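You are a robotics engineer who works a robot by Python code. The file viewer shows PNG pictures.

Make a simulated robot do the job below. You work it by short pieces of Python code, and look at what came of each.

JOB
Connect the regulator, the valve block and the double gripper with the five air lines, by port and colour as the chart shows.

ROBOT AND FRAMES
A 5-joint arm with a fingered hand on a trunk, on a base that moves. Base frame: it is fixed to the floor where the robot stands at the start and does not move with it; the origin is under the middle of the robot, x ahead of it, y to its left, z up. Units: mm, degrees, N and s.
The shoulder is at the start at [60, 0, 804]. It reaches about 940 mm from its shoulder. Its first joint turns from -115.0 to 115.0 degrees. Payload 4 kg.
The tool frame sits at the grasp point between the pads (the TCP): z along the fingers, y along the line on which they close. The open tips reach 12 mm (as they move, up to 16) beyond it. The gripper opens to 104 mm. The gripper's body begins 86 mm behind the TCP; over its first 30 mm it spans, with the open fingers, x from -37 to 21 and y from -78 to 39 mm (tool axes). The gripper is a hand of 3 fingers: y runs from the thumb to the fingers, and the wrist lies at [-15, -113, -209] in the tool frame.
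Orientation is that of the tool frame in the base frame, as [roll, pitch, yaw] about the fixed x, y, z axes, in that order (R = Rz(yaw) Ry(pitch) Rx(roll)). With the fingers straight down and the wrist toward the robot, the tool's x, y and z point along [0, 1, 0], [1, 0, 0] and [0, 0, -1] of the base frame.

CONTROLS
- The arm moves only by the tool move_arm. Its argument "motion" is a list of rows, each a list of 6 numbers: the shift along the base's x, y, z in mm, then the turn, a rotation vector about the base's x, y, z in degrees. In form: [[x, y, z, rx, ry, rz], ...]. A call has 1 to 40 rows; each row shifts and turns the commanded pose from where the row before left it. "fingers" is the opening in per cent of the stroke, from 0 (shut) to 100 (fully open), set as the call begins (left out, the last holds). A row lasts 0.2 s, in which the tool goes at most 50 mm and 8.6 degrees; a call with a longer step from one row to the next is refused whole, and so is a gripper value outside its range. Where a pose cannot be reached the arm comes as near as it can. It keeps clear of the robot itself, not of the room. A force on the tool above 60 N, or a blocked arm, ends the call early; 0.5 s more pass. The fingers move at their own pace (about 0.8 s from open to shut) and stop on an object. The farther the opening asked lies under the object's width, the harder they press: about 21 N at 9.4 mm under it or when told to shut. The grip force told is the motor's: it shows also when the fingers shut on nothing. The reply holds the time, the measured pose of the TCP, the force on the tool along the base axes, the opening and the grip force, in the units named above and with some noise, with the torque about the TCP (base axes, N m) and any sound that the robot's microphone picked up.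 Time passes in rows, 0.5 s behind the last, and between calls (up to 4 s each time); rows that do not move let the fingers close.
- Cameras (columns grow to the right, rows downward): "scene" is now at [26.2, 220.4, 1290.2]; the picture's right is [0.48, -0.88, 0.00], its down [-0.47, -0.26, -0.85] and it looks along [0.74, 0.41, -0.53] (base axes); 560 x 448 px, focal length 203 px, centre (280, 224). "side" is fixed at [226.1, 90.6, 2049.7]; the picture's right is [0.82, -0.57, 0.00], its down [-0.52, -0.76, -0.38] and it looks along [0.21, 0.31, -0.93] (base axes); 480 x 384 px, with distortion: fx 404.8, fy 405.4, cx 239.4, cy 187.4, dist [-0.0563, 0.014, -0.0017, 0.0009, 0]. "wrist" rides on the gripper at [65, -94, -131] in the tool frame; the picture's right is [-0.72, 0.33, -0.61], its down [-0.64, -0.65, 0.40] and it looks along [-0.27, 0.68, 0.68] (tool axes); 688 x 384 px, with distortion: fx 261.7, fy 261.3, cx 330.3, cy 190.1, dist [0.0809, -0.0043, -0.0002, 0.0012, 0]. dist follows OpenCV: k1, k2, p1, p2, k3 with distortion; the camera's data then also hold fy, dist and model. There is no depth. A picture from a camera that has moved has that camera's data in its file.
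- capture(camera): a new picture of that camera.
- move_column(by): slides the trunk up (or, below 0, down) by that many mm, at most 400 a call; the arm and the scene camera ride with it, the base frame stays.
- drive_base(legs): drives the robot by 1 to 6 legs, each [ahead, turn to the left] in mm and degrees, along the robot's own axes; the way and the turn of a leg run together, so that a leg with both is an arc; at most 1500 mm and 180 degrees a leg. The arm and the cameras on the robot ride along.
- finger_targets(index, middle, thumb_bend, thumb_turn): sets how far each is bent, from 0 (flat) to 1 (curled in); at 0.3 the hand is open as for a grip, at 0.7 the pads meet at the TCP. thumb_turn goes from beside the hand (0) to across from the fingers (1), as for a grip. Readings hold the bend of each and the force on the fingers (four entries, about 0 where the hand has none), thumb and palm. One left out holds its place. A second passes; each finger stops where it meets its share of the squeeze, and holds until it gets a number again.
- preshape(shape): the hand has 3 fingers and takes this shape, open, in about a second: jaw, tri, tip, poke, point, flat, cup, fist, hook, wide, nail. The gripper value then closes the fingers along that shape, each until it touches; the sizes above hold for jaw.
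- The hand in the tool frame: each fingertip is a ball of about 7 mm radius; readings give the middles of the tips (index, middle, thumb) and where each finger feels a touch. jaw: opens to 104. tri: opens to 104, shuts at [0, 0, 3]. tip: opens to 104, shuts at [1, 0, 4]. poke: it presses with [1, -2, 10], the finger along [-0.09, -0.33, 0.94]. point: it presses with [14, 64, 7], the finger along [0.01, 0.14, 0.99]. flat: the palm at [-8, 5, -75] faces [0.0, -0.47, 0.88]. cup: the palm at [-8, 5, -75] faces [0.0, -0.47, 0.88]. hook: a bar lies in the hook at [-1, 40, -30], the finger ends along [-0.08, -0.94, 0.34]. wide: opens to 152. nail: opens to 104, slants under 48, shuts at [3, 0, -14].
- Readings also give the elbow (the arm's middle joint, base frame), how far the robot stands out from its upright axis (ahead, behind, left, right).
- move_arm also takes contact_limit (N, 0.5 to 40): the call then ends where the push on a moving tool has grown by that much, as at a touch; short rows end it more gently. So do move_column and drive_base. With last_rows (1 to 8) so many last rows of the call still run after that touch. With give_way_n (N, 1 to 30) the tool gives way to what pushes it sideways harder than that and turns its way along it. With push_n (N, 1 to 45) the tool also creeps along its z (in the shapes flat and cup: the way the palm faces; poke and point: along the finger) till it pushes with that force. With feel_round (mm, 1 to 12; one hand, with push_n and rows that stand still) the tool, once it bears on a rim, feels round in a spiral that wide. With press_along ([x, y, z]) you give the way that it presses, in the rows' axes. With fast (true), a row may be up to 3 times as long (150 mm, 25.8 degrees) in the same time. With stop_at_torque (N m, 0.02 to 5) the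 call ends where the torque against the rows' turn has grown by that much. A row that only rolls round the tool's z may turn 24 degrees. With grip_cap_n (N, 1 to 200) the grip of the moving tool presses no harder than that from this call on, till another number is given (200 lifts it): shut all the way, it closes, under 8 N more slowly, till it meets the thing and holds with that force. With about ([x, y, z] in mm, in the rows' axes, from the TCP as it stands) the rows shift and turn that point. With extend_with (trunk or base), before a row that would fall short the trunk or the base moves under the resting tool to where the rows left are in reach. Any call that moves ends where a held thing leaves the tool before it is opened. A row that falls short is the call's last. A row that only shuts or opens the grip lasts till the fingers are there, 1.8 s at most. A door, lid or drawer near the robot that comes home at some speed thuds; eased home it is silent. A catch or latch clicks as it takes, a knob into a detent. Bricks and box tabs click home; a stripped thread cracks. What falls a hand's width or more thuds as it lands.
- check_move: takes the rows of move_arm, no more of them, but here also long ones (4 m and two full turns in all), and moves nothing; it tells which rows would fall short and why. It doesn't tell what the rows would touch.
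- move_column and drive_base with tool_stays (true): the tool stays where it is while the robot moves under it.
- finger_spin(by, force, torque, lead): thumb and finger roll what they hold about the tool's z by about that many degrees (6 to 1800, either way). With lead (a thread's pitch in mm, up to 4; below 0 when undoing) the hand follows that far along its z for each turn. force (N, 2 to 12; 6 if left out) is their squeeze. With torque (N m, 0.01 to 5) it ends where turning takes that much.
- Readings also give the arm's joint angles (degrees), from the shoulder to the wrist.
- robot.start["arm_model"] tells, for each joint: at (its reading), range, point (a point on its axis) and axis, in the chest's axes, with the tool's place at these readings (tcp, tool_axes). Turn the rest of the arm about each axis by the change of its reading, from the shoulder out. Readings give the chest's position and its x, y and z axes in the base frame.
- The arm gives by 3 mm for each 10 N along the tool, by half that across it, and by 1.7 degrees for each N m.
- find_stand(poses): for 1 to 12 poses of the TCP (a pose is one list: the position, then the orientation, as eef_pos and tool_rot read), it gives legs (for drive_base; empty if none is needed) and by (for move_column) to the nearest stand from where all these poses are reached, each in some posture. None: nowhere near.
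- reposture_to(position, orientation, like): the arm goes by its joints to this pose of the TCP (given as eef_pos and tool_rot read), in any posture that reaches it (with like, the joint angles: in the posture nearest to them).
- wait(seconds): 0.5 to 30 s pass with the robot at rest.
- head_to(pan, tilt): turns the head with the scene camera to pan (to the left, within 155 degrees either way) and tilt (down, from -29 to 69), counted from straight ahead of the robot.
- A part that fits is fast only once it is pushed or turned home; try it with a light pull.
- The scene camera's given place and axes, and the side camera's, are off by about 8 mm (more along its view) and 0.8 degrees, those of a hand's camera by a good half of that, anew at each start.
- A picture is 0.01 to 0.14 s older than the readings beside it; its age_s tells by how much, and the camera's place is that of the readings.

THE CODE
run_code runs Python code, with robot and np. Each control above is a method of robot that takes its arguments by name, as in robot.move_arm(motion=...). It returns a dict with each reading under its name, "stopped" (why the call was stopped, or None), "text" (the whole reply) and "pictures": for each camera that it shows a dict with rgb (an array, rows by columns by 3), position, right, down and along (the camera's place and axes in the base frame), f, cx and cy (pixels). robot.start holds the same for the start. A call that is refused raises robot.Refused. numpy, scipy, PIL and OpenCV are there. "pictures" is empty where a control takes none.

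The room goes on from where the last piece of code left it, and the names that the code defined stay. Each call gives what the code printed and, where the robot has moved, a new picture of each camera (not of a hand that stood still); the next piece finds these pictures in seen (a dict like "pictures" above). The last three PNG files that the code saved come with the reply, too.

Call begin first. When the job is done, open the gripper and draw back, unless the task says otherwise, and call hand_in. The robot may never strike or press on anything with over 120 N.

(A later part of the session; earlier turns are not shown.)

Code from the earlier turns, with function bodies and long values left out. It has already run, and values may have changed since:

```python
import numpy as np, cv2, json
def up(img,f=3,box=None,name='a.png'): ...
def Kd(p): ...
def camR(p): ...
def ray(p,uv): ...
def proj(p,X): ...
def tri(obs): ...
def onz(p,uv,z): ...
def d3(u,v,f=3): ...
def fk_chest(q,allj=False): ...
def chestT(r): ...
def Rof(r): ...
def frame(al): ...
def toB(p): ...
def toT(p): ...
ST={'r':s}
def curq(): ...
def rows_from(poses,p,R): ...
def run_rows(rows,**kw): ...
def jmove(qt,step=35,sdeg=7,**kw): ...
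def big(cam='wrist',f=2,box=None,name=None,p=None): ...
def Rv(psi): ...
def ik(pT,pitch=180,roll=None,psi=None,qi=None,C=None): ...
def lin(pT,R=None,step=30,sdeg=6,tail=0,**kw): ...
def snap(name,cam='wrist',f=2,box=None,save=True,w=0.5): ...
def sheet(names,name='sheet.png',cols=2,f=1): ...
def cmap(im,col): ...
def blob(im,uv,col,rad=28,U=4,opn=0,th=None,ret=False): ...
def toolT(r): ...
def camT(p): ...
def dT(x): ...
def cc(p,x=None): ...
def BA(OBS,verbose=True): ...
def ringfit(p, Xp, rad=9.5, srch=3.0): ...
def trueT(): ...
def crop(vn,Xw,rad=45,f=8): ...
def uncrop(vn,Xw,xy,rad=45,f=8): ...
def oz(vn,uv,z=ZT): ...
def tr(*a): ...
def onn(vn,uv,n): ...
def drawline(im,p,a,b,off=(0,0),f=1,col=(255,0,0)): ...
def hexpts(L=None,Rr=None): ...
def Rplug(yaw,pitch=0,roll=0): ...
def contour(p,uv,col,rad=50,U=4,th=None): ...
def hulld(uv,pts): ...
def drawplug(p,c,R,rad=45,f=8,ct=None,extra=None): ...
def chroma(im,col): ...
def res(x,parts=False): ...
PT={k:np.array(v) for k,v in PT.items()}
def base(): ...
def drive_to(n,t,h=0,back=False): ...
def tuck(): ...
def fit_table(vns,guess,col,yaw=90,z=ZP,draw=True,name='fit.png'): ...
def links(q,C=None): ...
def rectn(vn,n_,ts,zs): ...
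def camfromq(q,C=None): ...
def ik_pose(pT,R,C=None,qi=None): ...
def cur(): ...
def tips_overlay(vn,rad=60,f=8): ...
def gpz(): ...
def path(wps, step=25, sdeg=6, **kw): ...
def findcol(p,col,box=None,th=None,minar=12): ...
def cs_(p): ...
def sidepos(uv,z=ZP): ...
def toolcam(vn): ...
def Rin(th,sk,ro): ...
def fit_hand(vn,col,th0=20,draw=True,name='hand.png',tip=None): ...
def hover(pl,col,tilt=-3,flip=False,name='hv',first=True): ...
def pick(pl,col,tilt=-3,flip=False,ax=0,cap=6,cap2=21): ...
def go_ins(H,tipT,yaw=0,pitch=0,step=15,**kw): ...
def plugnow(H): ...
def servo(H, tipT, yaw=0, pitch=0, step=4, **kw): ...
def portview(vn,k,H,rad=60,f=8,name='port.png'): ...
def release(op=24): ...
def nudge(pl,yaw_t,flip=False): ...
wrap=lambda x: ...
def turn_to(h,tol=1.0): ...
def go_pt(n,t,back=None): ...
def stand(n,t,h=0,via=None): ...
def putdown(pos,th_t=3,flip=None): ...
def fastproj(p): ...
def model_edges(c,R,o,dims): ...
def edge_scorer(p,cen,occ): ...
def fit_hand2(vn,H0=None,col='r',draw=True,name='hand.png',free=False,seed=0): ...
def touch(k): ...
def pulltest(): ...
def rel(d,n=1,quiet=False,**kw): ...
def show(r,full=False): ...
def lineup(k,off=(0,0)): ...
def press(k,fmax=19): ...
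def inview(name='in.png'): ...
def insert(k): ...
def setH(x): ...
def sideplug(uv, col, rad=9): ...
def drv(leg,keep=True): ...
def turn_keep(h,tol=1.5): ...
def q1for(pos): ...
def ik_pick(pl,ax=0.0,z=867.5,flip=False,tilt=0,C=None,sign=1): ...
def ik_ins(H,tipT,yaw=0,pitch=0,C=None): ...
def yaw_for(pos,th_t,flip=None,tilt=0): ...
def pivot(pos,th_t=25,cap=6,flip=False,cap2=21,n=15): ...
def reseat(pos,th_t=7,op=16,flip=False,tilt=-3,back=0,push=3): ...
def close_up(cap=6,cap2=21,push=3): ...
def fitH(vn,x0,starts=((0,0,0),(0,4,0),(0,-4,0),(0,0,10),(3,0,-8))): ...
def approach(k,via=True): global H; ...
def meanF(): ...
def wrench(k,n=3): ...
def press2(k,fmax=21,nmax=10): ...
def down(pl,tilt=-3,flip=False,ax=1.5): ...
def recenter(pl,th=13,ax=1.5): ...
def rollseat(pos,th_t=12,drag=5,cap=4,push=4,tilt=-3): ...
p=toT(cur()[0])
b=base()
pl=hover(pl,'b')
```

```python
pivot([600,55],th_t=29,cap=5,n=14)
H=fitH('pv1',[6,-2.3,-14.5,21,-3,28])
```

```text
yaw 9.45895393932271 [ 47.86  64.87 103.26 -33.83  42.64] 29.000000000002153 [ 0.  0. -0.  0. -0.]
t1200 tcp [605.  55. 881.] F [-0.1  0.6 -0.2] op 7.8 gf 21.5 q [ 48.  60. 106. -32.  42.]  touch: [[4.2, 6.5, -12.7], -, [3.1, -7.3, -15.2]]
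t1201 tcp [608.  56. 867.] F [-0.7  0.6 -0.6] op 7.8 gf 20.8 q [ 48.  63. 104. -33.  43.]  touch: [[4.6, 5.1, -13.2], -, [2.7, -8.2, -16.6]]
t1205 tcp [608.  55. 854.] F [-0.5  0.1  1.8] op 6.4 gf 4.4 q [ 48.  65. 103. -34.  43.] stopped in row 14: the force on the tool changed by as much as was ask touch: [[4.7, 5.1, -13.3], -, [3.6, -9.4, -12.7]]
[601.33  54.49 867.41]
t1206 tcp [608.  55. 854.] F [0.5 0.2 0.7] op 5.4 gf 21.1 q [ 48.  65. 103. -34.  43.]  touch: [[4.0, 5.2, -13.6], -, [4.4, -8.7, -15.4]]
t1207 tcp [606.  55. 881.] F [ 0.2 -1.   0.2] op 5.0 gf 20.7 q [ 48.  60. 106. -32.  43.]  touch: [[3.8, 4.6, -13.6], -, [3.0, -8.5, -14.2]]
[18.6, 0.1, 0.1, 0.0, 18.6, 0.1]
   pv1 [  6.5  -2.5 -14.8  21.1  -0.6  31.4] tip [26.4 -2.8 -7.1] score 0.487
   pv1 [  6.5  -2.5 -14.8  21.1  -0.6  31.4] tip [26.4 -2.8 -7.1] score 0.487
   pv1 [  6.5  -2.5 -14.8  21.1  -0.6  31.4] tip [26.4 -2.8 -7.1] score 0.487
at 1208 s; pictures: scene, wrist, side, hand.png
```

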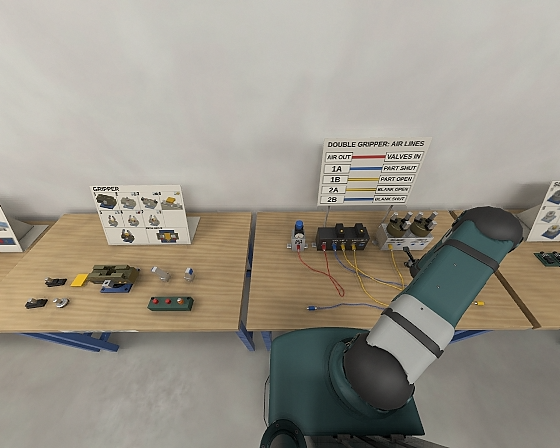

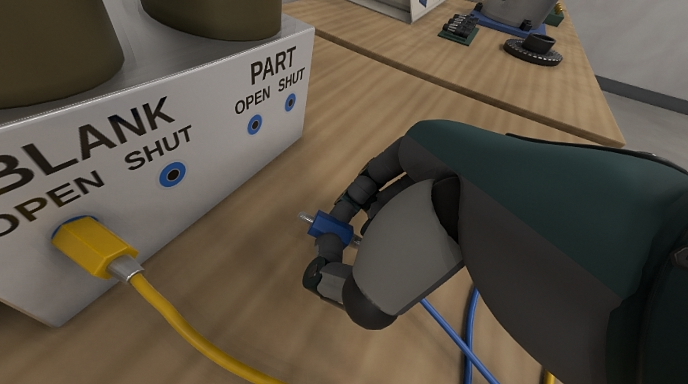

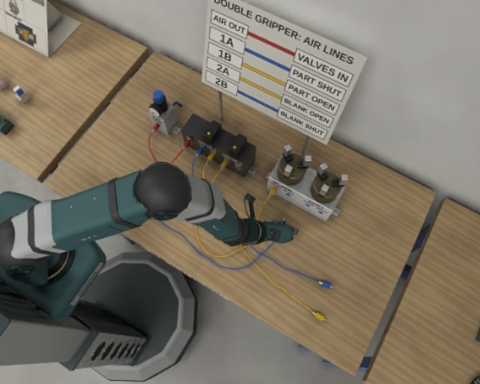

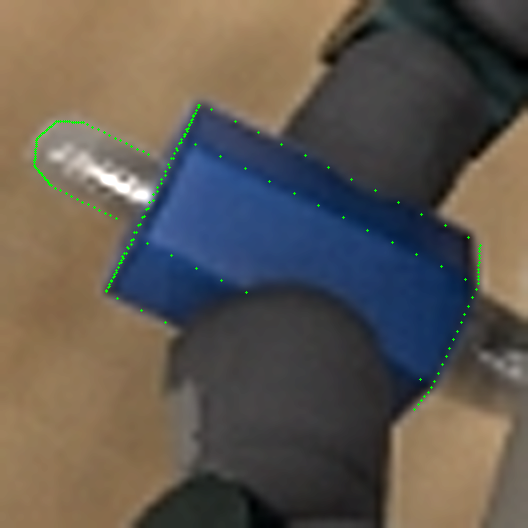

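```python
for g in (-36,0,12):
    q,e,T=ik_ins(H,PT['BS']+[g,0,0]);print(g,q.round(0),round(e,2),{k:v.round(0) for k,v in links(q).items() if k in('wr','cam','tcp')})
approach('BS')
```

```text
-36 [44. 57. 96.  4. 57.] 0.01 {'wr': array([ 544.,  122., 1114.]), 'cam': array([ 647.,  120., 1065.]), 'tcp': array([632.,  90., 894.])}
0 [42. 60. 88. 10. 60.] 0.01 {'wr': array([ 580.,  117., 1114.]), 'cam': array([ 683.,  117., 1066.]), 'tcp': array([668.,  90., 895.])}
12 [41. 61. 86. 11. 61.] 0.01 {'wr': array([ 592.,  116., 1115.]), 'cam': array([ 695.,  116., 1066.]), 'tcp': array([680.,  90., 895.])}
t1210 tcp [584.  89. 904.] F [-0.1 -0.   0.2] op 5.0 gf 21.7 q [ 47.  52. 105.  -2.  54.]  touch: [[4.1, 4.9, -13.6], -, [3.5, -7.6, -14.3]]
t1212 tcp [631.  90. 893.] F [-0.1  0.4  0.4] op 5.0 gf 20.8 q [44. 57. 96.  4. 57.]  touch: [[3.8, 5.2, -13.4], -, [2.6, -8.4, -14.9]]
   j0 [  6.7  -2.6 -15.1  21.5  -1.5  29.2] tip [26.7 -3.1 -7.3] score 0.476
   j0 [  6.7  -2.6 -15.1  21.5  -1.5  29.2] tip [26.7 -3.1 -7.3] score 0.476
   j0 [  6.7  -2.6 -15.1  21.5  -1.5  29.2] tip [26.7 -3.1 -7.3] score 0.476
(array([653.06,  86.14, 909.64]), array([ 0.87, -0.06]))
t1214 tcp [648.  90. 894.] F [ 0.5 -0.3  0.2] op 4.7 gf 20.8 q [43. 58. 92.  7. 60.]  touch: [[3.2, 6.0, -14.4], -, [2.1, -7.4, -14.9]]
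  tip [669.17  84.41 909.2 ] [-0.03 -0.14]
   j1 [  7.   -2.7 -15.4  20.4  -0.9  31.2] tip [27.1 -3.  -8. ] score 0.483
   j1 [  7.   -2.7 -15.4  20.4  -0.9  31.2] tip [27.1 -3.  -8. ] score 0.483
   j1 [  7.   -2.7 -15.4  20.4  -0.9  31.2] tip [27.1 -3.  -8. ] score 0.483
(array([668.91,  84.06, 909.79]), array([-1.05, -0.88]))
at 1215 s; pictures: scene, wrist, side, hand.png, port.png
```

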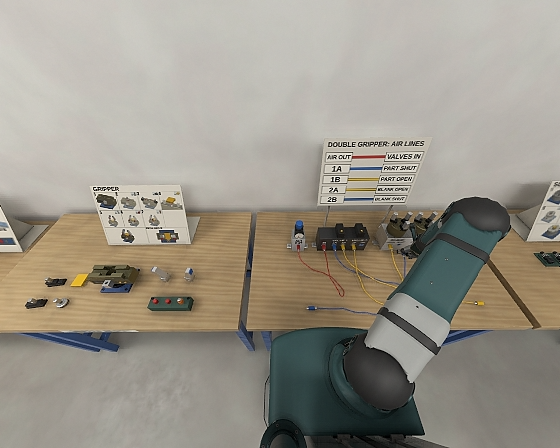

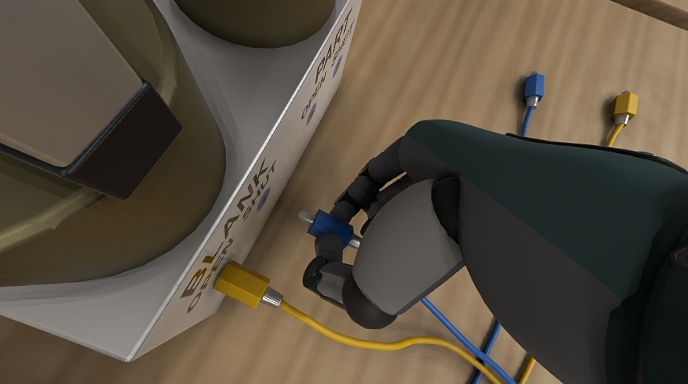

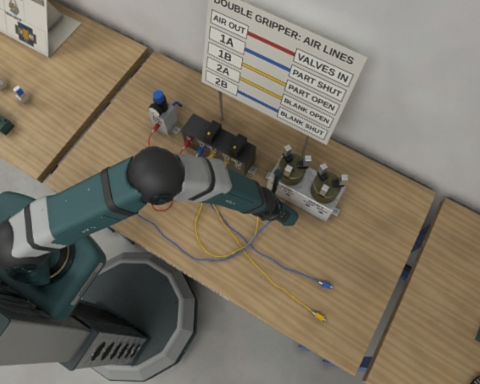

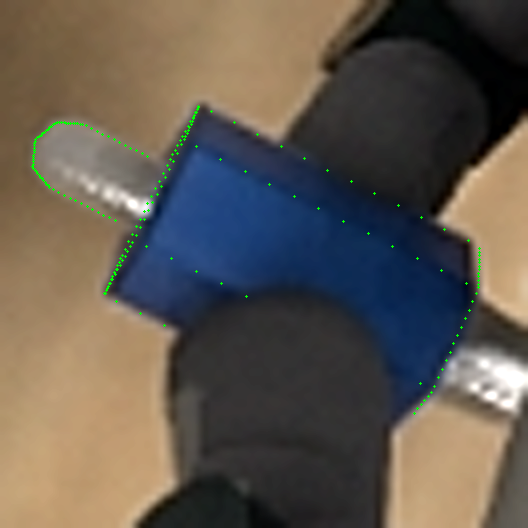

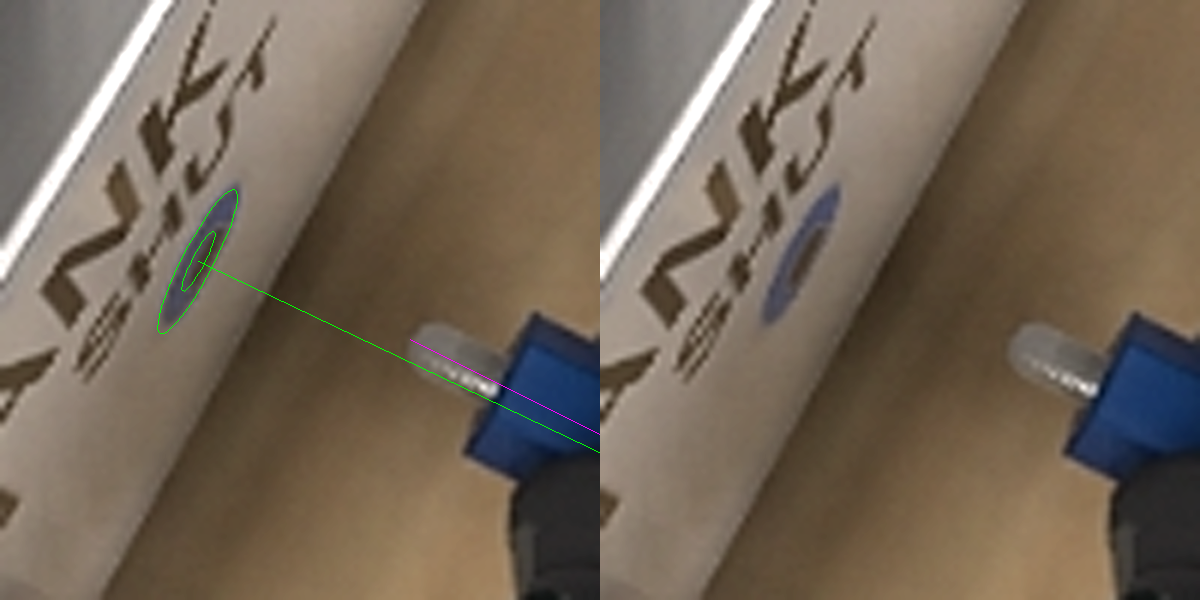

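```python
def insert2(k,off=(0,0)):
    ok=lineup(k,off);d=touch(k) if ok else plugnow(H)[0][0]-PT[k][0]
    if d<1.5: print('not in the mouth',d);inview();return False
    ok=press2(k,fmax=17.5,nmax=12);print('snapped',ok);inview()
    if ok: ok=pulltest()
    return ok
ok=insert2('BS',(-.4,0));print(ok)
```

```text
rel [7.6 1.1 0.4] tip [676.37  86.49 910.34] F [ 0.4   0.15 -0.1 ] gf 21.4  []
  rel [ 6.1 -0.6 -0. ] tip [682.22  86.97 911.25] F [0.53 0.2  0.1 ] gf 20.6  []
  rel [ 5.3 -0.9 -0.7] tip [685.96  84.59 911.34] F [-0.23  0.22 -0.2 ] gf 20.9  []
  rel [10  0  0] tip [694.11  85.32 909.01] F [-1.11  1.17  0.2 ] gf 21.0 STOP []
depth 3.586566888473385 lateral [-0.78 -1.29]
   F [-0.9  1.9 -0.7] M at port [-18. -20. -18.] tcp [673.2  89.2 893.8] gf 21.4 
  rel [ 3.   0.2 -0.2] tip [694.81  86.   909.66] F [-4.3   1.42 -0.8 ] gf 21.5  []
   F [-5.4  1.9 -0.8] M at port [-19. -19. -13.] tcp [673.5  89.3 893.8] gf 21.0 
  rel [ 3.   0.2 -0.2] tip [695.66  85.64 909.64] F [-10.37   0.91  -1.7 ] gf 20.7  []
   F [-11.3   0.5  -1.5] M at port [-17.  26. -30.] tcp [675.1  89.1 891.8] gf 21.3 
  rel [1.6 0.4 0.3] tip [694.86  85.77 910.09] F [-12.85   0.29  -2.7 ] gf 21.2  []
   F [-13.2   0.2  -1.8] M at port [-9. 16. 30.] tcp [675.2  91.  893.6] gf 20.9 
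  rel [ 1.6 -0.4  0.2] tip [699.22  86.12 909.08] F [-14.01   1.37  -0.9 ] gf 20.4  []
   F [-13.2   1.3  -0.4] M at port [ -4.  29. -85.] tcp [678.   90.7 893.8] gf 20.3 
  rel [0.3 1.1 0.4] tip [699.4   86.39 909.16] F [-10.9   -3.14  -0.1 ] gf 21.1  []
   F [-13.5  -2.1  -1.6] M at port [-39.   1. -12.] tcp [677.1  90.1 894.4] gf 20.7 
  rel [1.6 0.1 0. ] tip [699.05  85.82 910.04] F [-16.65  -1.27  -2.5 ] gf 20.7  []
   F [-16.5  -0.8  -2.1] M at port [  1.  16. -66.] tcp [677.7  90.2 894.5] gf 20.5 
  rel [1.6 0.8 0.2] tip [702.42  86.42 910.62] F [-12.46  -1.98   0.6 ] gf 21.7  ['heard: snap']
snapped True
  rel [1.5 0.  0. ] tip [702.92  86.42 910.5 ] F [-16.44  -0.82   0.5 ] gf 20.6  []
  rel [-3  0  0] tip [702.43  86.3  910.84] F [-9.83 -0.55 -1.9 ] gf 21.1  []
  rel [-3  0  0] tip [702.48  87.44 911.29] F [-7.23 -1.85 -1.2 ] gf 21.3  []
  rel [-3  0  0] tip [700.39  86.59 911.67] F [ 1.05  0.62 -1.4 ] gf 20.6  []
  rel [-1.5  0.   0. ] tip [699.76  86.43 911.49] F [4.63 1.94 1.2 ] gf 21.0  []
HOLDS
  rel [3.5 0.  0. ] tip [700.37  86.18 911.54] F [-0.59  2.8   0.4 ] gf 20.6  []
True
at 1241 s; pictures: scene, wrist, side, in.png
```

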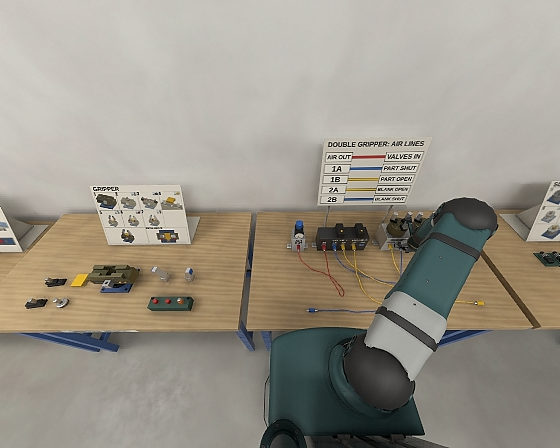

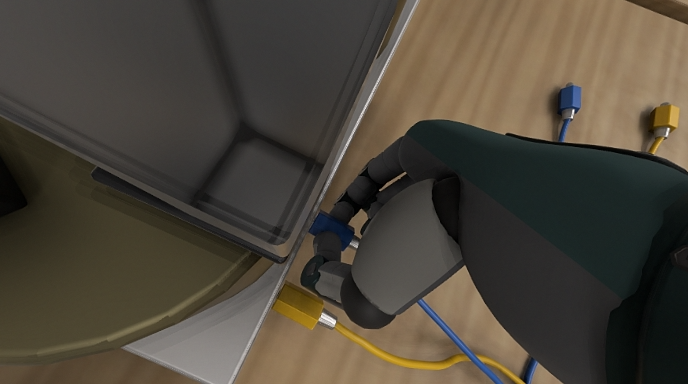

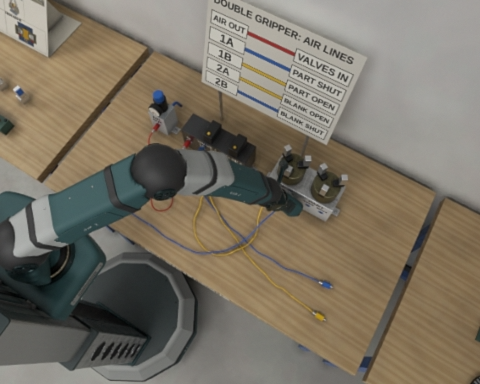

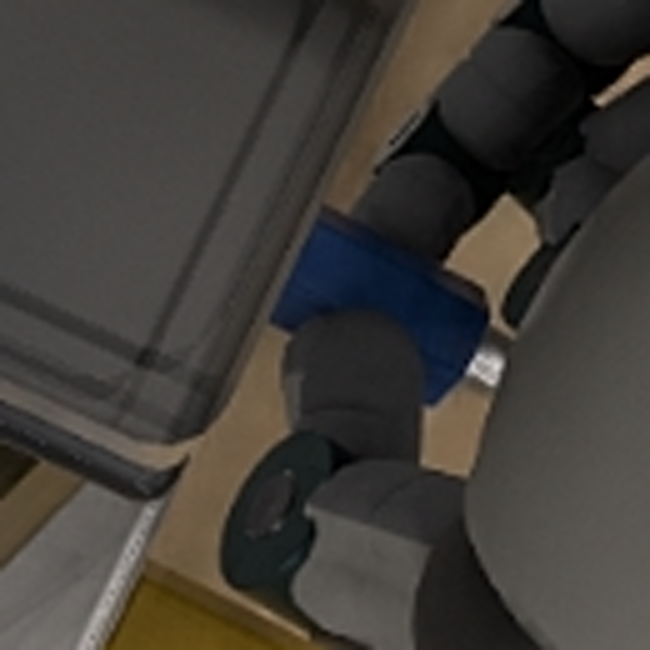

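```python
release(18)
path([(540,120,1040,160,30)]);jmove([0,15,115,50,0])
snap('sd','side',f=3,box=(40,80,440,380));snap('wr',f=2,w=0)
```

```text
t1243 tcp [680.  91. 894.] F [0.2 0.  0.5] op 19.9 gf 0.2 q [41. 61. 86. 11. 61.]  touch: [-, [-10.0, 1.1, -25.4], -]
t1245 tcp [664.  83. 919.] F [0.4 0.4 0.1] op 19.7 gf 0.2 q [42. 57. 90. 12. 60.]  
t1247 tcp [615.  81. 958.] F [ 0.4 -0.1  0. ] op 19.7 gf 0.1 q [ 46.  48. 101.  10.  60.]  
t1249 tcp [ 541.  119. 1042.] F [ 0.3 -0.8  0.2] op 19.7 gf 0.2 q [ 48.  30. 114.  16.  30.]  
t1252 tcp [ 570.  486. 1142.] F [ 0.2 -0.7  0.4] op 19.7 gf 0.1 q [ -0.  15. 115.  50.   0.]
at 1252 s; pictures: scene, wrist, side, sd.png, wr.png
```

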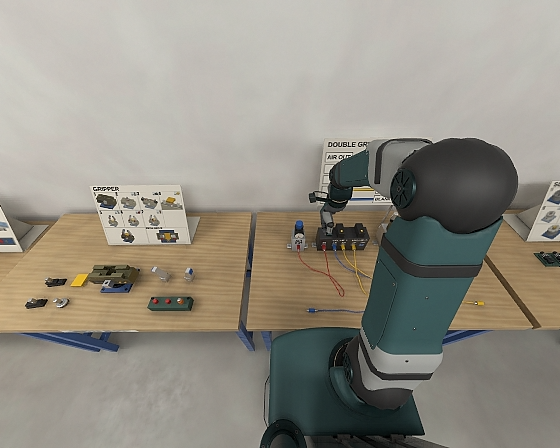

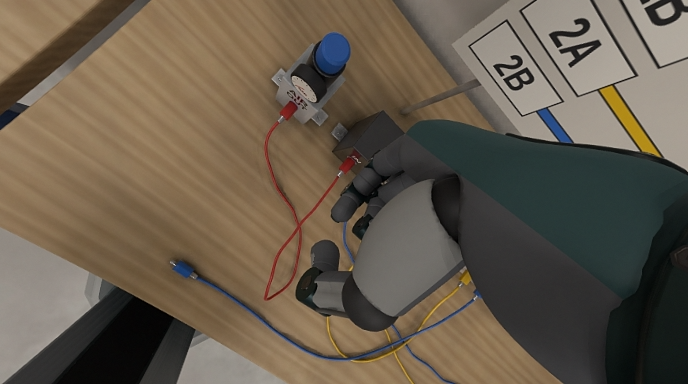

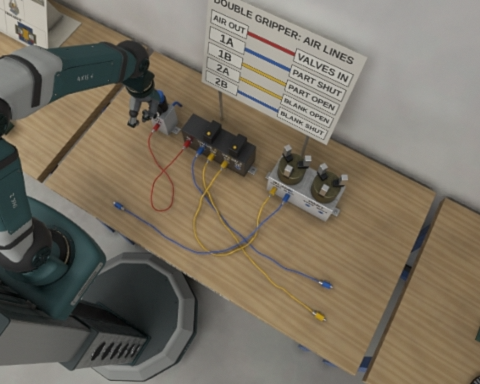

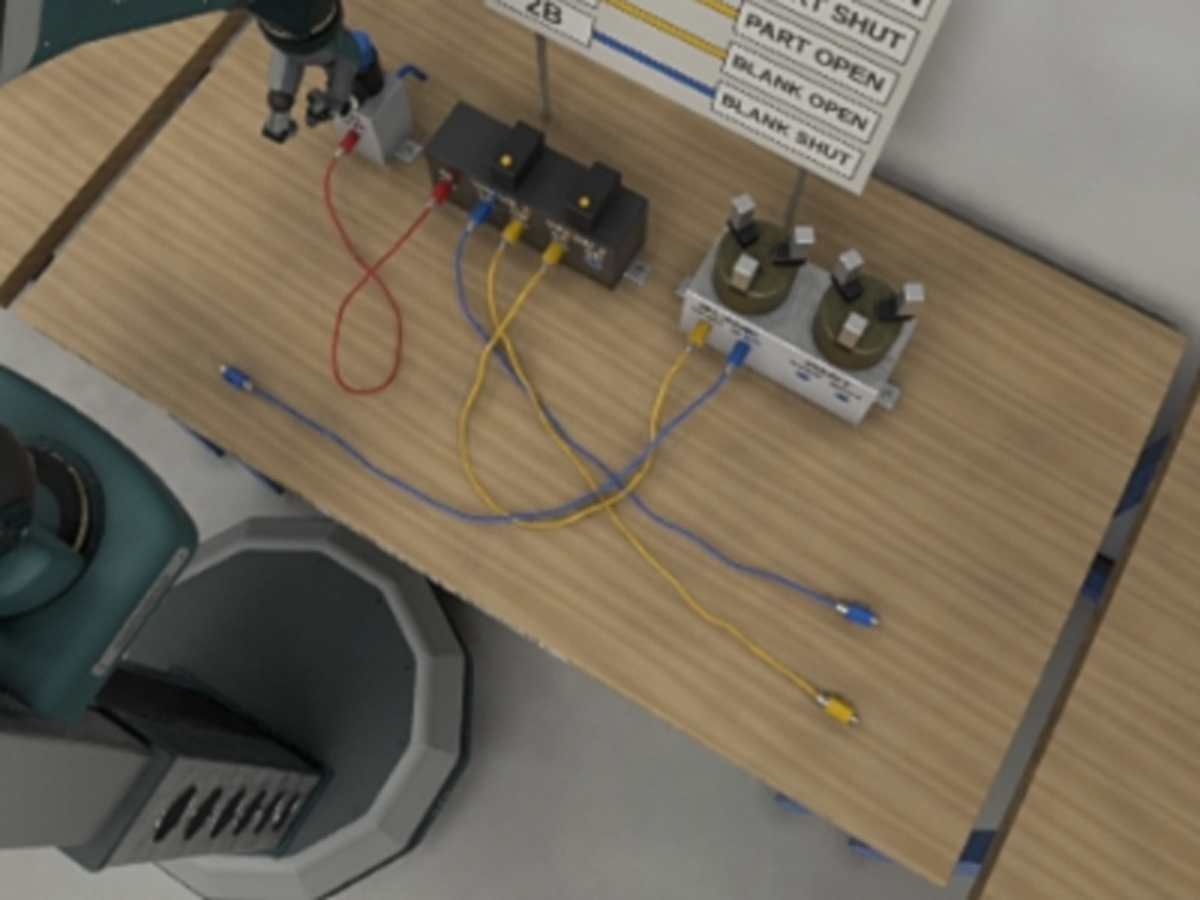

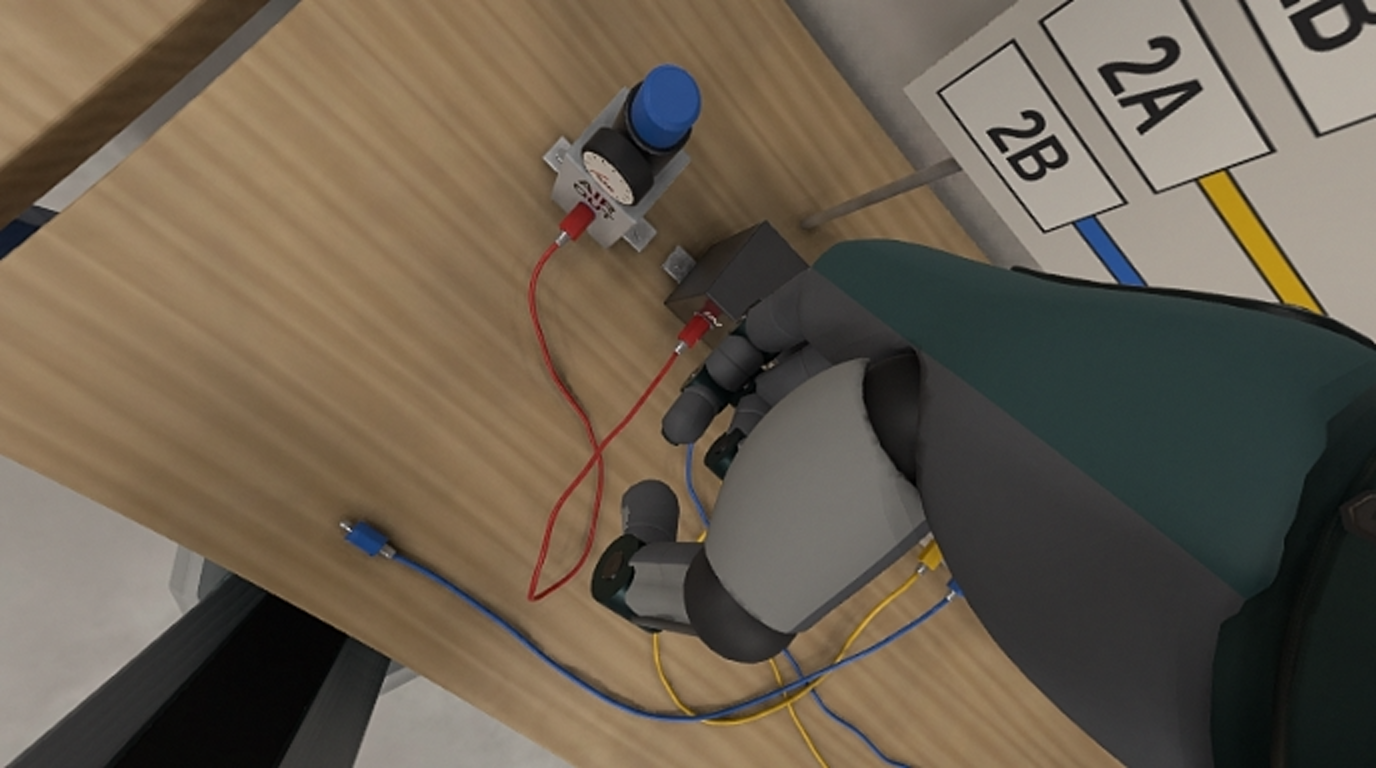

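```python
pl=sideplug((118,205),'b');print(pl)
b=base()
for bn,bt in [(-40,480),(-40,520),(-20,500),(0,500)]:
    d=np.array([b[0]-bn,b[1]-bt])
    q,th,e,T=ik_pick([pl[0]+d[0],pl[1]+d[1],pl[2]],tilt=-3)
    out=[]
    for g in (75,0):
        q2,e2,T2=ik_ins(setH([7,-2,-15,23,-3,33]),PT['2B']+[d[0]-g+10,d[1],0],0,0);out.append((q2.round(0),round(float(e2),2)))
    print(bn,bt,'pick',q.round(0),round(th,1),np.abs(e).max().round(1),out)
# red loop apex from two views
print(sidepos((161,211),867),sidepos((161,211),920),sidepos((152,200),867),sidepos((152,200),940))
```

```text
[405.1  524.82  85.21]
-40 480 pick [ -3.  55. 134. -44.  10.] 5.8 0.0 [(array([23., 60., 87., 15., 82.]), 0.01), (array([21., 69., 66., 27., 85.]), 0.01)]
-40 520 pick [  2.  55. 134. -43.   3.] 1.9 0.0 [(array([27., 62., 83., 17., 79.]), 0.01), (array([24., 72., 61., 30., 82.]), 0.01)]
-20 500 pick [ -1.  55. 137. -47.   7.] 3.8 0.0 [(array([26., 59., 90., 13., 80.]), 0.01), (array([23., 68., 70., 25., 83.]), 0.01)]
0 500 pick [ -1.  56. 140. -50.   7.] 3.9 0.0 [(array([27., 57., 95., 10., 79.]), 0.01), (array([24., 65., 76., 21., 82.]), 0.01)]
[458.99 398.77 867.  ] [449.19 380.61 920.  ] [474.14 443.51 867.  ] [459.71 415.73 940.  ]
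at 1252 s; pictures: none, as the robot has not moved
```

```python
r=robot.drive_base(legs=[[-105,0]]);ST['r']=r;print(r['stopped'],base())
stand(-25,520,via=-25)
show(robot.move_arm(motion=[[0]*6],fingers=25))
pl=hover(pl,'b')
```

```text
None [  16.83  469.68    0.15 1257.6 ]
base [ -23.48  518.99   -0.19 1257.7 ]
t1262 tcp [ 425.  531. 1139.] F [-0.4  0.4  0.5] op 26.4 gf 0.0 q [ -0.  16. 114.  50.   0.]  
plan q [  1.79  54.97 136.65 -45.66   3.43] theta 1.9 err 0.0
t1264 tcp [402. 500. 935.] F [-0.6 -0.6 -0.4] op 26.2 gf 0.2 q [  5.  37. 144. -35.   4.]  
t1267 tcp [403. 501. 884.] F [-0.4 -0.1  0. ] op 26.2 gf 0.1 q [  5.  48. 140. -43.   3.]  
plug [403.27 523.73  89.04] med res 0.43
at 1267 s; pictures: scene, wrist, side, fit.png
```

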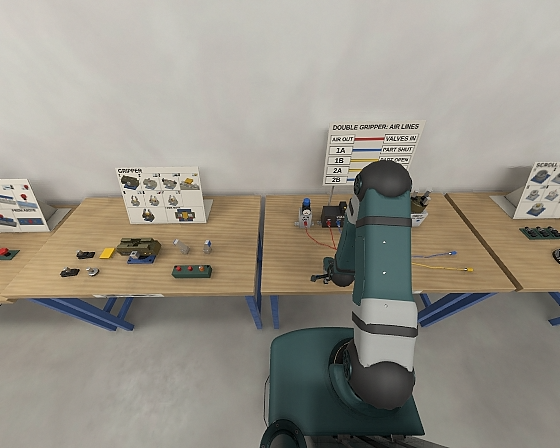

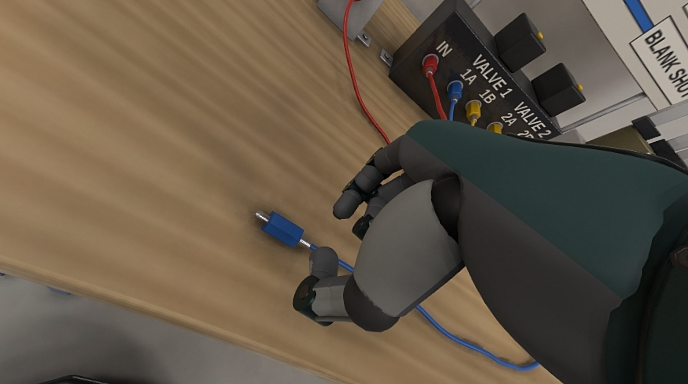

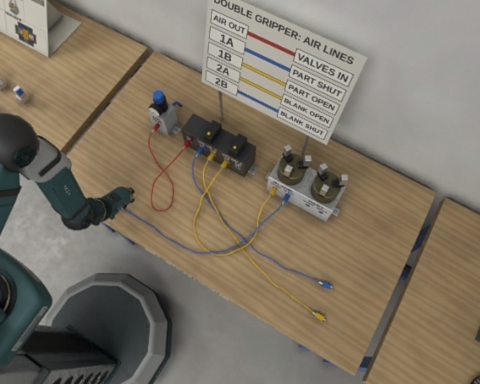

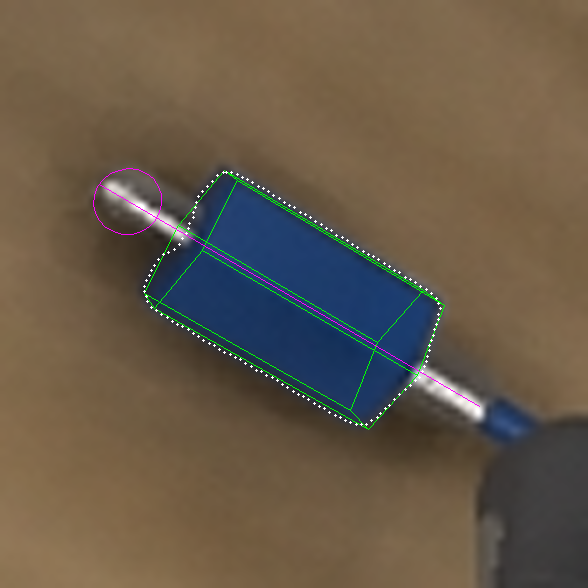

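```python
if down(pl):
    close_up(push=3.2)
    H=fitH('pk2',[5.5,-2.3,-13.8,1,-3,40])
```

```text
theta -0.8 err 0.0
t1268 tcp [403. 522. 869.] F [0.4 0.5 0.4] op 26.2 gf 0.0 q [  2.  52. 138. -44.  -1.]  
t1270 tcp [404. 520. 862.] F [ 0.2 -0.5 -0.8] op 26.2 gf 0.1 q [  2.  53. 138. -45.  -1.]  
t1272 tcp [405. 520. 853.] F [0.2 0.  1.3] op 26.9 gf 0.1 q [  2.  55. 137. -46.  -1.] stopped in row 10: the force on the tool changed by as much as was ask touch: [[5.6, 20.3, -6.7], -, -]
touch at [404.77 523.21 868.69] xy err [1.53 0.98]
t1275 tcp [403. 521. 855.] F [ 0.2 -0.5  3.3] op 10.0 gf 5.9 q [  2.  55. 137. -46.  -1.]  touch: [[4.4, 7.5, -12.8], -, [3.3, -9.0, -12.9]]
[403.75 522.63 869.95]
t1276 tcp [405. 520. 863.] F [-0.3 -0.1 -0.1] op 10.0 gf 6.2 q [  2.  53. 138. -45.  -2.]  touch: [[4.1, 6.7, -13.0], -, [2.9, -9.0, -13.0]]
t1276 tcp [405. 520. 863.] F [-0.4 -0.1 -0.8] op 8.5 gf 20.7 q [  2.  53. 138. -45.  -2.]  touch: [[3.3, 6.2, -12.8], -, [3.3, -9.2, -13.5]]
t1277 tcp [404. 518. 876.] F [ 0.1 -0.2 -0.7] op 8.0 gf 20.5 q [  2.  50. 139. -44.  -1.]  touch: [[2.9, 5.3, -13.0], -, [2.4, -9.2, -12.9]]
[17.7, 0.0, 0.0, 0.1, 16.7, 0.0]
   pk2 [  3.9  -2.3 -11.9  -0.2  -0.3  47.7] tip [ 25.3  -2.4 -12. ] score 0.477
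   pk2 [  3.9  -2.3 -11.9  -0.2  -0.3  47.7] tip [ 25.3  -2.4 -12. ] score 0.477
   pk2 [  3.9  -2.3 -11.9  -0.2  -0.3  47.7] tip [ 25.3  -2.4 -12. ] score 0.477
at 1278 s; pictures: scene, wrist, side, tips.png, hand.png
```

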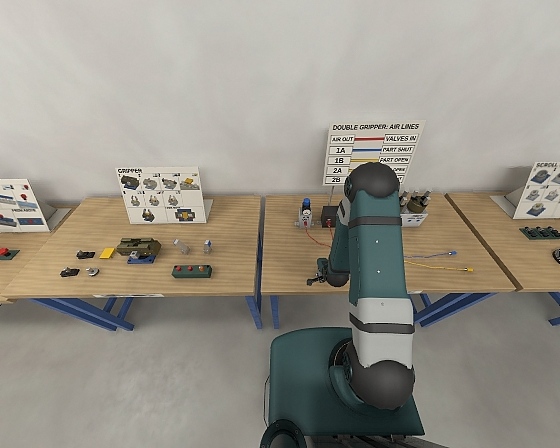

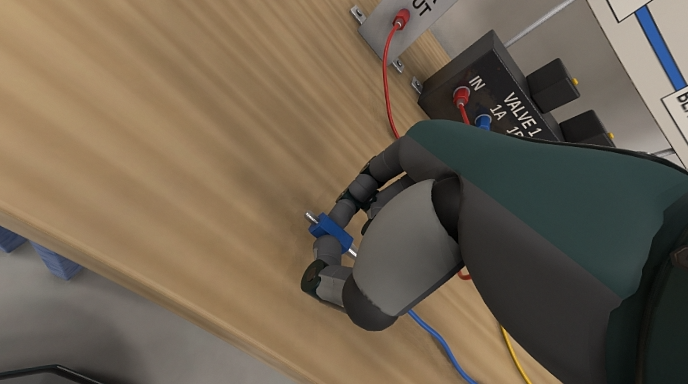

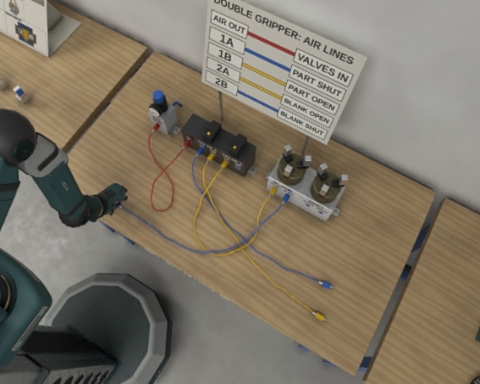

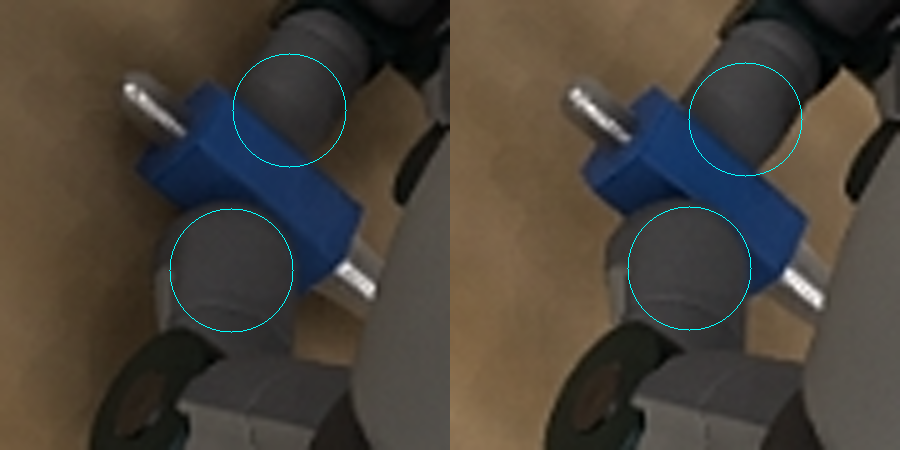

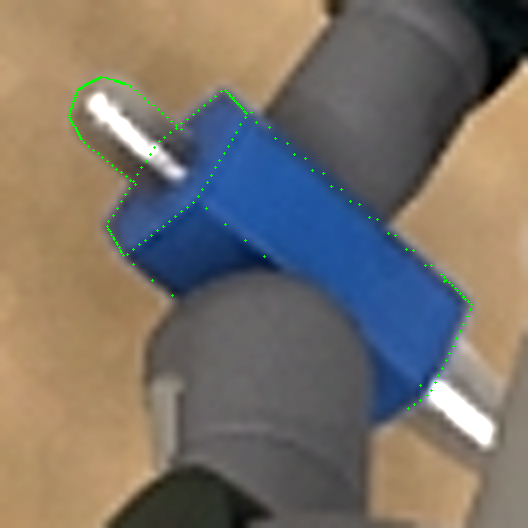

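```python
pivot([425,520],th_t=28,cap=5,n=14)
H=fitH('pv1',[5,-2.3,-14,20,-3,36])
```

```text
yaw 53.67304235945751 [  4.14  63.2  136.6  -64.96  41.46] 28.00000000033361 [ 0. -0.  0. -0.  0.]
t1280 tcp [428. 523. 883.] F [-0.1  0.4  0.1] op 7.9 gf 21.4 q [  4.  57. 140. -63.  42.]  touch: [[3.1, 5.5, -14.1], -, [3.4, -9.6, -12.7]]
t1281 tcp [429. 522. 867.] F [-0.6  0.8  0.4] op 7.9 gf 21.2 q [  4.  61. 138. -64.  41.]  touch: [[2.3, 5.6, -13.2], -, [2.9, -8.7, -13.7]]
t1284 tcp [429. 522. 857.] F [-0.5  0.6  2.6] op 8.8 gf 5.0 q [  4.  62. 137. -65.  41.] stopped in row 12: the force on the tool changed by as much as was ask touch: [[3.2, 6.0, -12.0], -, [4.2, -9.2, -12.0]]
[425.27 518.81 873.04]
t1285 tcp [427. 523. 859.] F [ 1.3 -0.2  2. ] op 8.2 gf 21.0 q [  4.  62. 137. -65.  41.]  touch: [[2.9, 6.2, -12.1], -, [4.6, -9.4, -12.7]]
t1286 tcp [426. 522. 885.] F [ 0.3 -0.8  0. ] op 6.7 gf 20.5 q [  4.  57. 141. -63.  41.]  touch: [[2.1, 4.5, -9.8], -, [3.1, -9.1, -10.9]]
[17.7, 0.0, 0.0, 0.0, 18.4, 0.0]
   pv1 [  3.4  -2.1 -10.1  16.8   5.5  55.2] tip [23.8 -0.  -3.9] score 0.497
   pv1 [  3.5  -2.1 -10.1  16.7   5.5  55.1] tip [23.9 -0.1 -3.9] score 0.497
   pv1 [  3.5  -2.1 -10.1  16.8   5.5  55.3] tip [23.9 -0.1 -3.9] score 0.497
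at 1287 s; pictures: scene, wrist, side, hand.png
```

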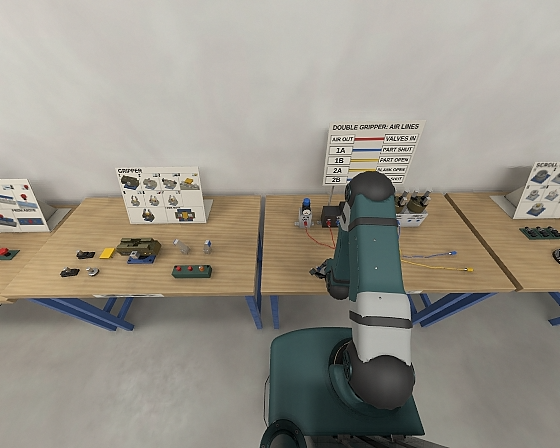

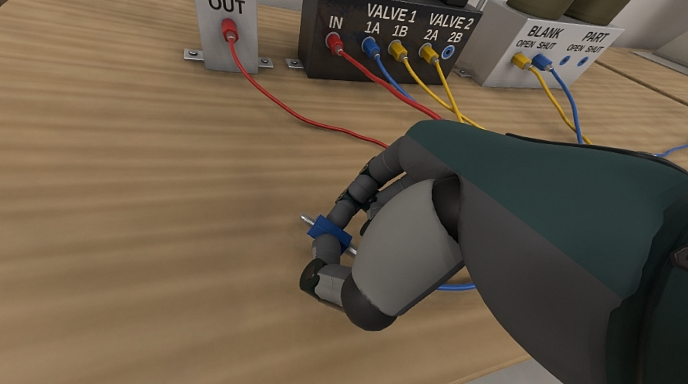

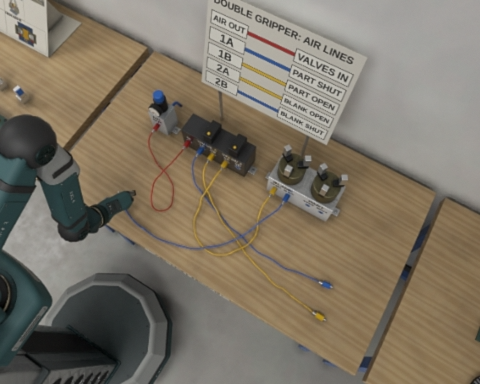

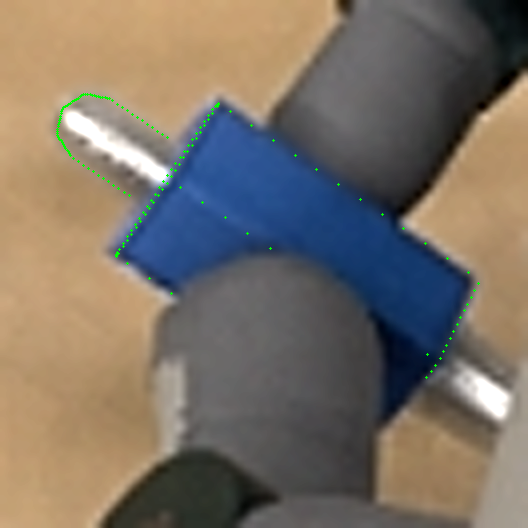

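```python
def deepen(pos,th_t=22,cap=2,tilt=-2,fl=8):
    y=yaw_for(pos,th_t,False,tilt);q,th,e,T=ik_pick([pos[0],pos[1],y],tilt=tilt);pp=toT(T[:3,3]);print('yaw',y,q,th)
    path([(*(pp+[0,0,22]),q[1]+q[2]+q[3],q[4])],step=10)
    lin(pp+[0,0,11],R=T[:3,:3],step=4,contact_limit=3)
    r=show(robot.move_arm(motion=[[0,0,-1.0,0,0,0]]*13,contact_limit=3,fingers=0,grip_cap_n=6));print(gpz())
    r=show(robot.move_arm(motion=[[0]*6]*2,fingers=0,grip_cap_n=cap))
    for i in range(5):
        r=show(robot.move_arm(motion=[[0,0,-.6,0,0,0]]*3+[[0]*6]*2));g=gpz();print(g)
        if r['mean force'][2]>fl-2 or g[2]<867: break
    snap('pk1',save=False,w=0)
deepen([425,520],th_t=20)
H=fitH('pk1',[4,-2.3,-13,20,0,45])
```

```text
yaw 60.46406652591647 [  3.89  58.99 135.87 -54.41  32.45] 20.000000000086583
t1288 tcp [426. 521. 875.] F [-0.7  0.6 -0.3] op 6.5 gf 21.1 q [  4.  55. 138. -52.  32.]  touch: [[2.6, 5.4, -10.0], -, [3.3, -8.8, -10.9]]
t1289 tcp [426. 522. 863.] F [0.1 0.3 0.2] op 6.5 gf 21.1 q [  4.  57. 137. -54.  33.]  touch: [[2.0, 4.4, -10.2], -, [3.1, -8.6, -11.2]]
t1291 tcp [425. 521. 858.] F [-0.8  0.9  1.1] op 7.2 gf 5.9 q [  4.  58. 136. -54.  32.] stopped in row 8: the force on the tool changed by as much as was aske touch: [[1.7, 4.9, -10.7], -, [3.0, -8.5, -11.0]]
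[423.07 520.21 871.77]
t1292 tcp [425. 521. 858.] F [-0.5  0.9  0.5] op 7.6 gf 2.1 q [  4.  58. 136. -54.  32.]  touch: [[2.8, 6.6, -10.5], -, [3.9, -9.0, -11.5]]
t1293 tcp [425. 523. 857.] F [-0.3 -0.7  1.9] op 8.1 gf 2.0 q [  4.  58. 136. -54.  33.]  touch: [[4.0, 5.3, -10.1], -, [3.8, -7.9, -11.0]]
[424.79 519.47 870.78]
t1294 tcp [427. 522. 856.] F [-1.6  1.5  7.2] op 8.9 gf 2.0 q [  4.  58. 136. -54.  33.]  touch: [[4.7, 6.4, -11.1], -, [2.7, -9.5, -11.0]]
[423.5  520.43 870.14]
   pk1 [  3.3  -1.9 -10.3  20.3   1.3  57. ] tip [23.3 -1.4 -2.9] score 0.454
   pk1 [  3.3  -1.9 -10.3  20.3   1.3  57. ] tip [23.3 -1.4 -2.9] score 0.454
   pk1 [  3.3  -1.9 -10.3  20.3   1.3  57. ] tip [23.4 -1.4 -2.9] score 0.454
at 1294 s; pictures: scene, wrist, side, hand.png
```

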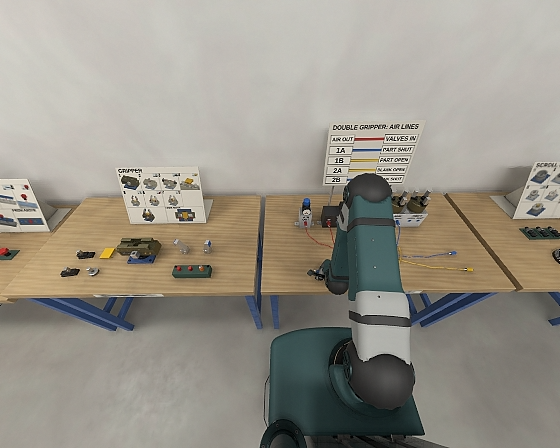

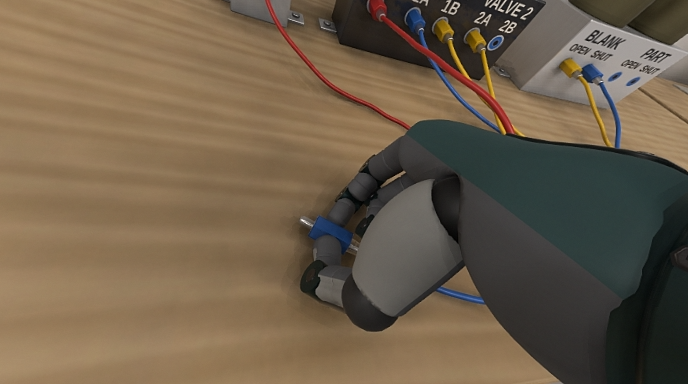

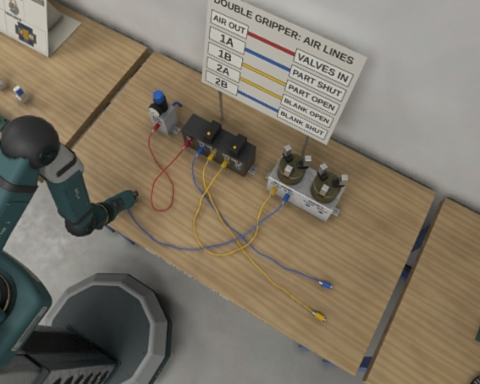

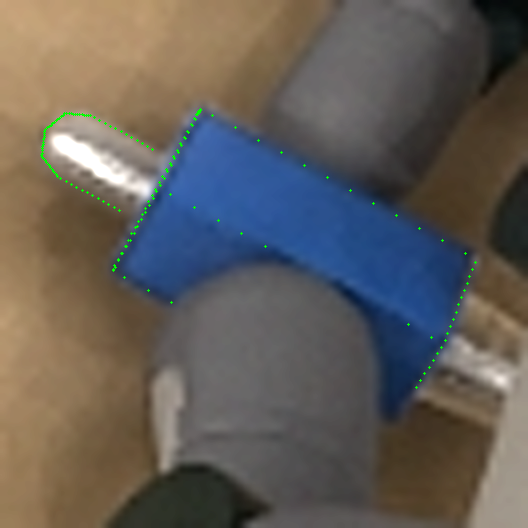

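```python
show(robot.move_arm(motion=[[0,0,1.5,0,0,0]]*2,fingers=0,grip_cap_n=12))
show(robot.move_arm(motion=[[0,0,5,0,0,0]]*3))
pl=putdown([420,520],th_t=6,flip=False)
show(robot.move_arm(motion=[[0]*6],fingers=24))
pl=hover(pl,'b',first=False)
```

```text
t1295 tcp [428. 523. 857.] F [-0.4  0.8  1.6] op 7.3 gf 12.1 q [  4.  58. 136. -54.  33.]  touch: [[3.0, 4.7, -10.4], -, [3.9, -9.6, -10.7]]
t1296 tcp [425. 522. 871.] F [ 0.3 -0.9  0.8] op 7.2 gf 11.7 q [  4.  55. 138. -53.  33.]  touch: [[2.3, 5.0, -11.1], -, [3.7, -8.8, -10.7]]
yaw 78.8840955998763 [  2.96  56.66 135.65 -49.72   9.9 ] 6.00000000106149 [ 0.  0. -0.  0. -0.]
t1298 tcp [421. 516. 882.] F [-0.4  0.1  0.2] op 7.1 gf 11.5 q [  3.  51. 139. -47.  10.]  touch: [[1.6, 4.8, -9.5], -, [3.0, -9.0, -10.5]]
t1299 tcp [421. 519. 862.] F [ 0.4 -0.5 -0.2] op 7.1 gf 11.9 q [  3.  54. 137. -49.  10.]  touch: [[2.1, 5.0, -8.8], -, [3.0, -8.6, -10.9]]
t1301 tcp [420. 519. 858.] F [-0.5  0.7  0.6] op 7.2 gf 6.1 q [  3.  56. 136. -49.  10.] stopped in row 7: the force on the tool changed by as much as was aske touch: [[1.6, 5.0, -9.8], -, [1.5, -8.2, -11.0]]
[421.4  520.66 873.27]
t1302 tcp [420. 519. 858.] F [ 0.3  0.3 -0.4] op 29.5 gf 0.1 q [  3.  56. 136. -49.  10.]  
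t1304 tcp [421. 520. 883.] F [ 0.1 -0.2  0.1] op 29.3 gf 0.1 q [  3.  50. 139. -47.  10.]  
t1305 tcp [421. 520. 883.] F [-0.3  0.3  0.1] op 26.0 gf 0.0 q [  3.  50. 139. -47.  10.]  
plan q [  2.95  55.3  134.76 -44.44   9.9 ] theta 5.6 err 0.0
t1306 tcp [415. 496. 884.] F [-0.4  0.8 -0.9] op 25.5 gf 0.1 q [  6.  49. 138. -42.  10.]  
plug [418.18 522.    75.92] med res 0.40
at 1307 s; pictures: scene, wrist, side, fit.png
```

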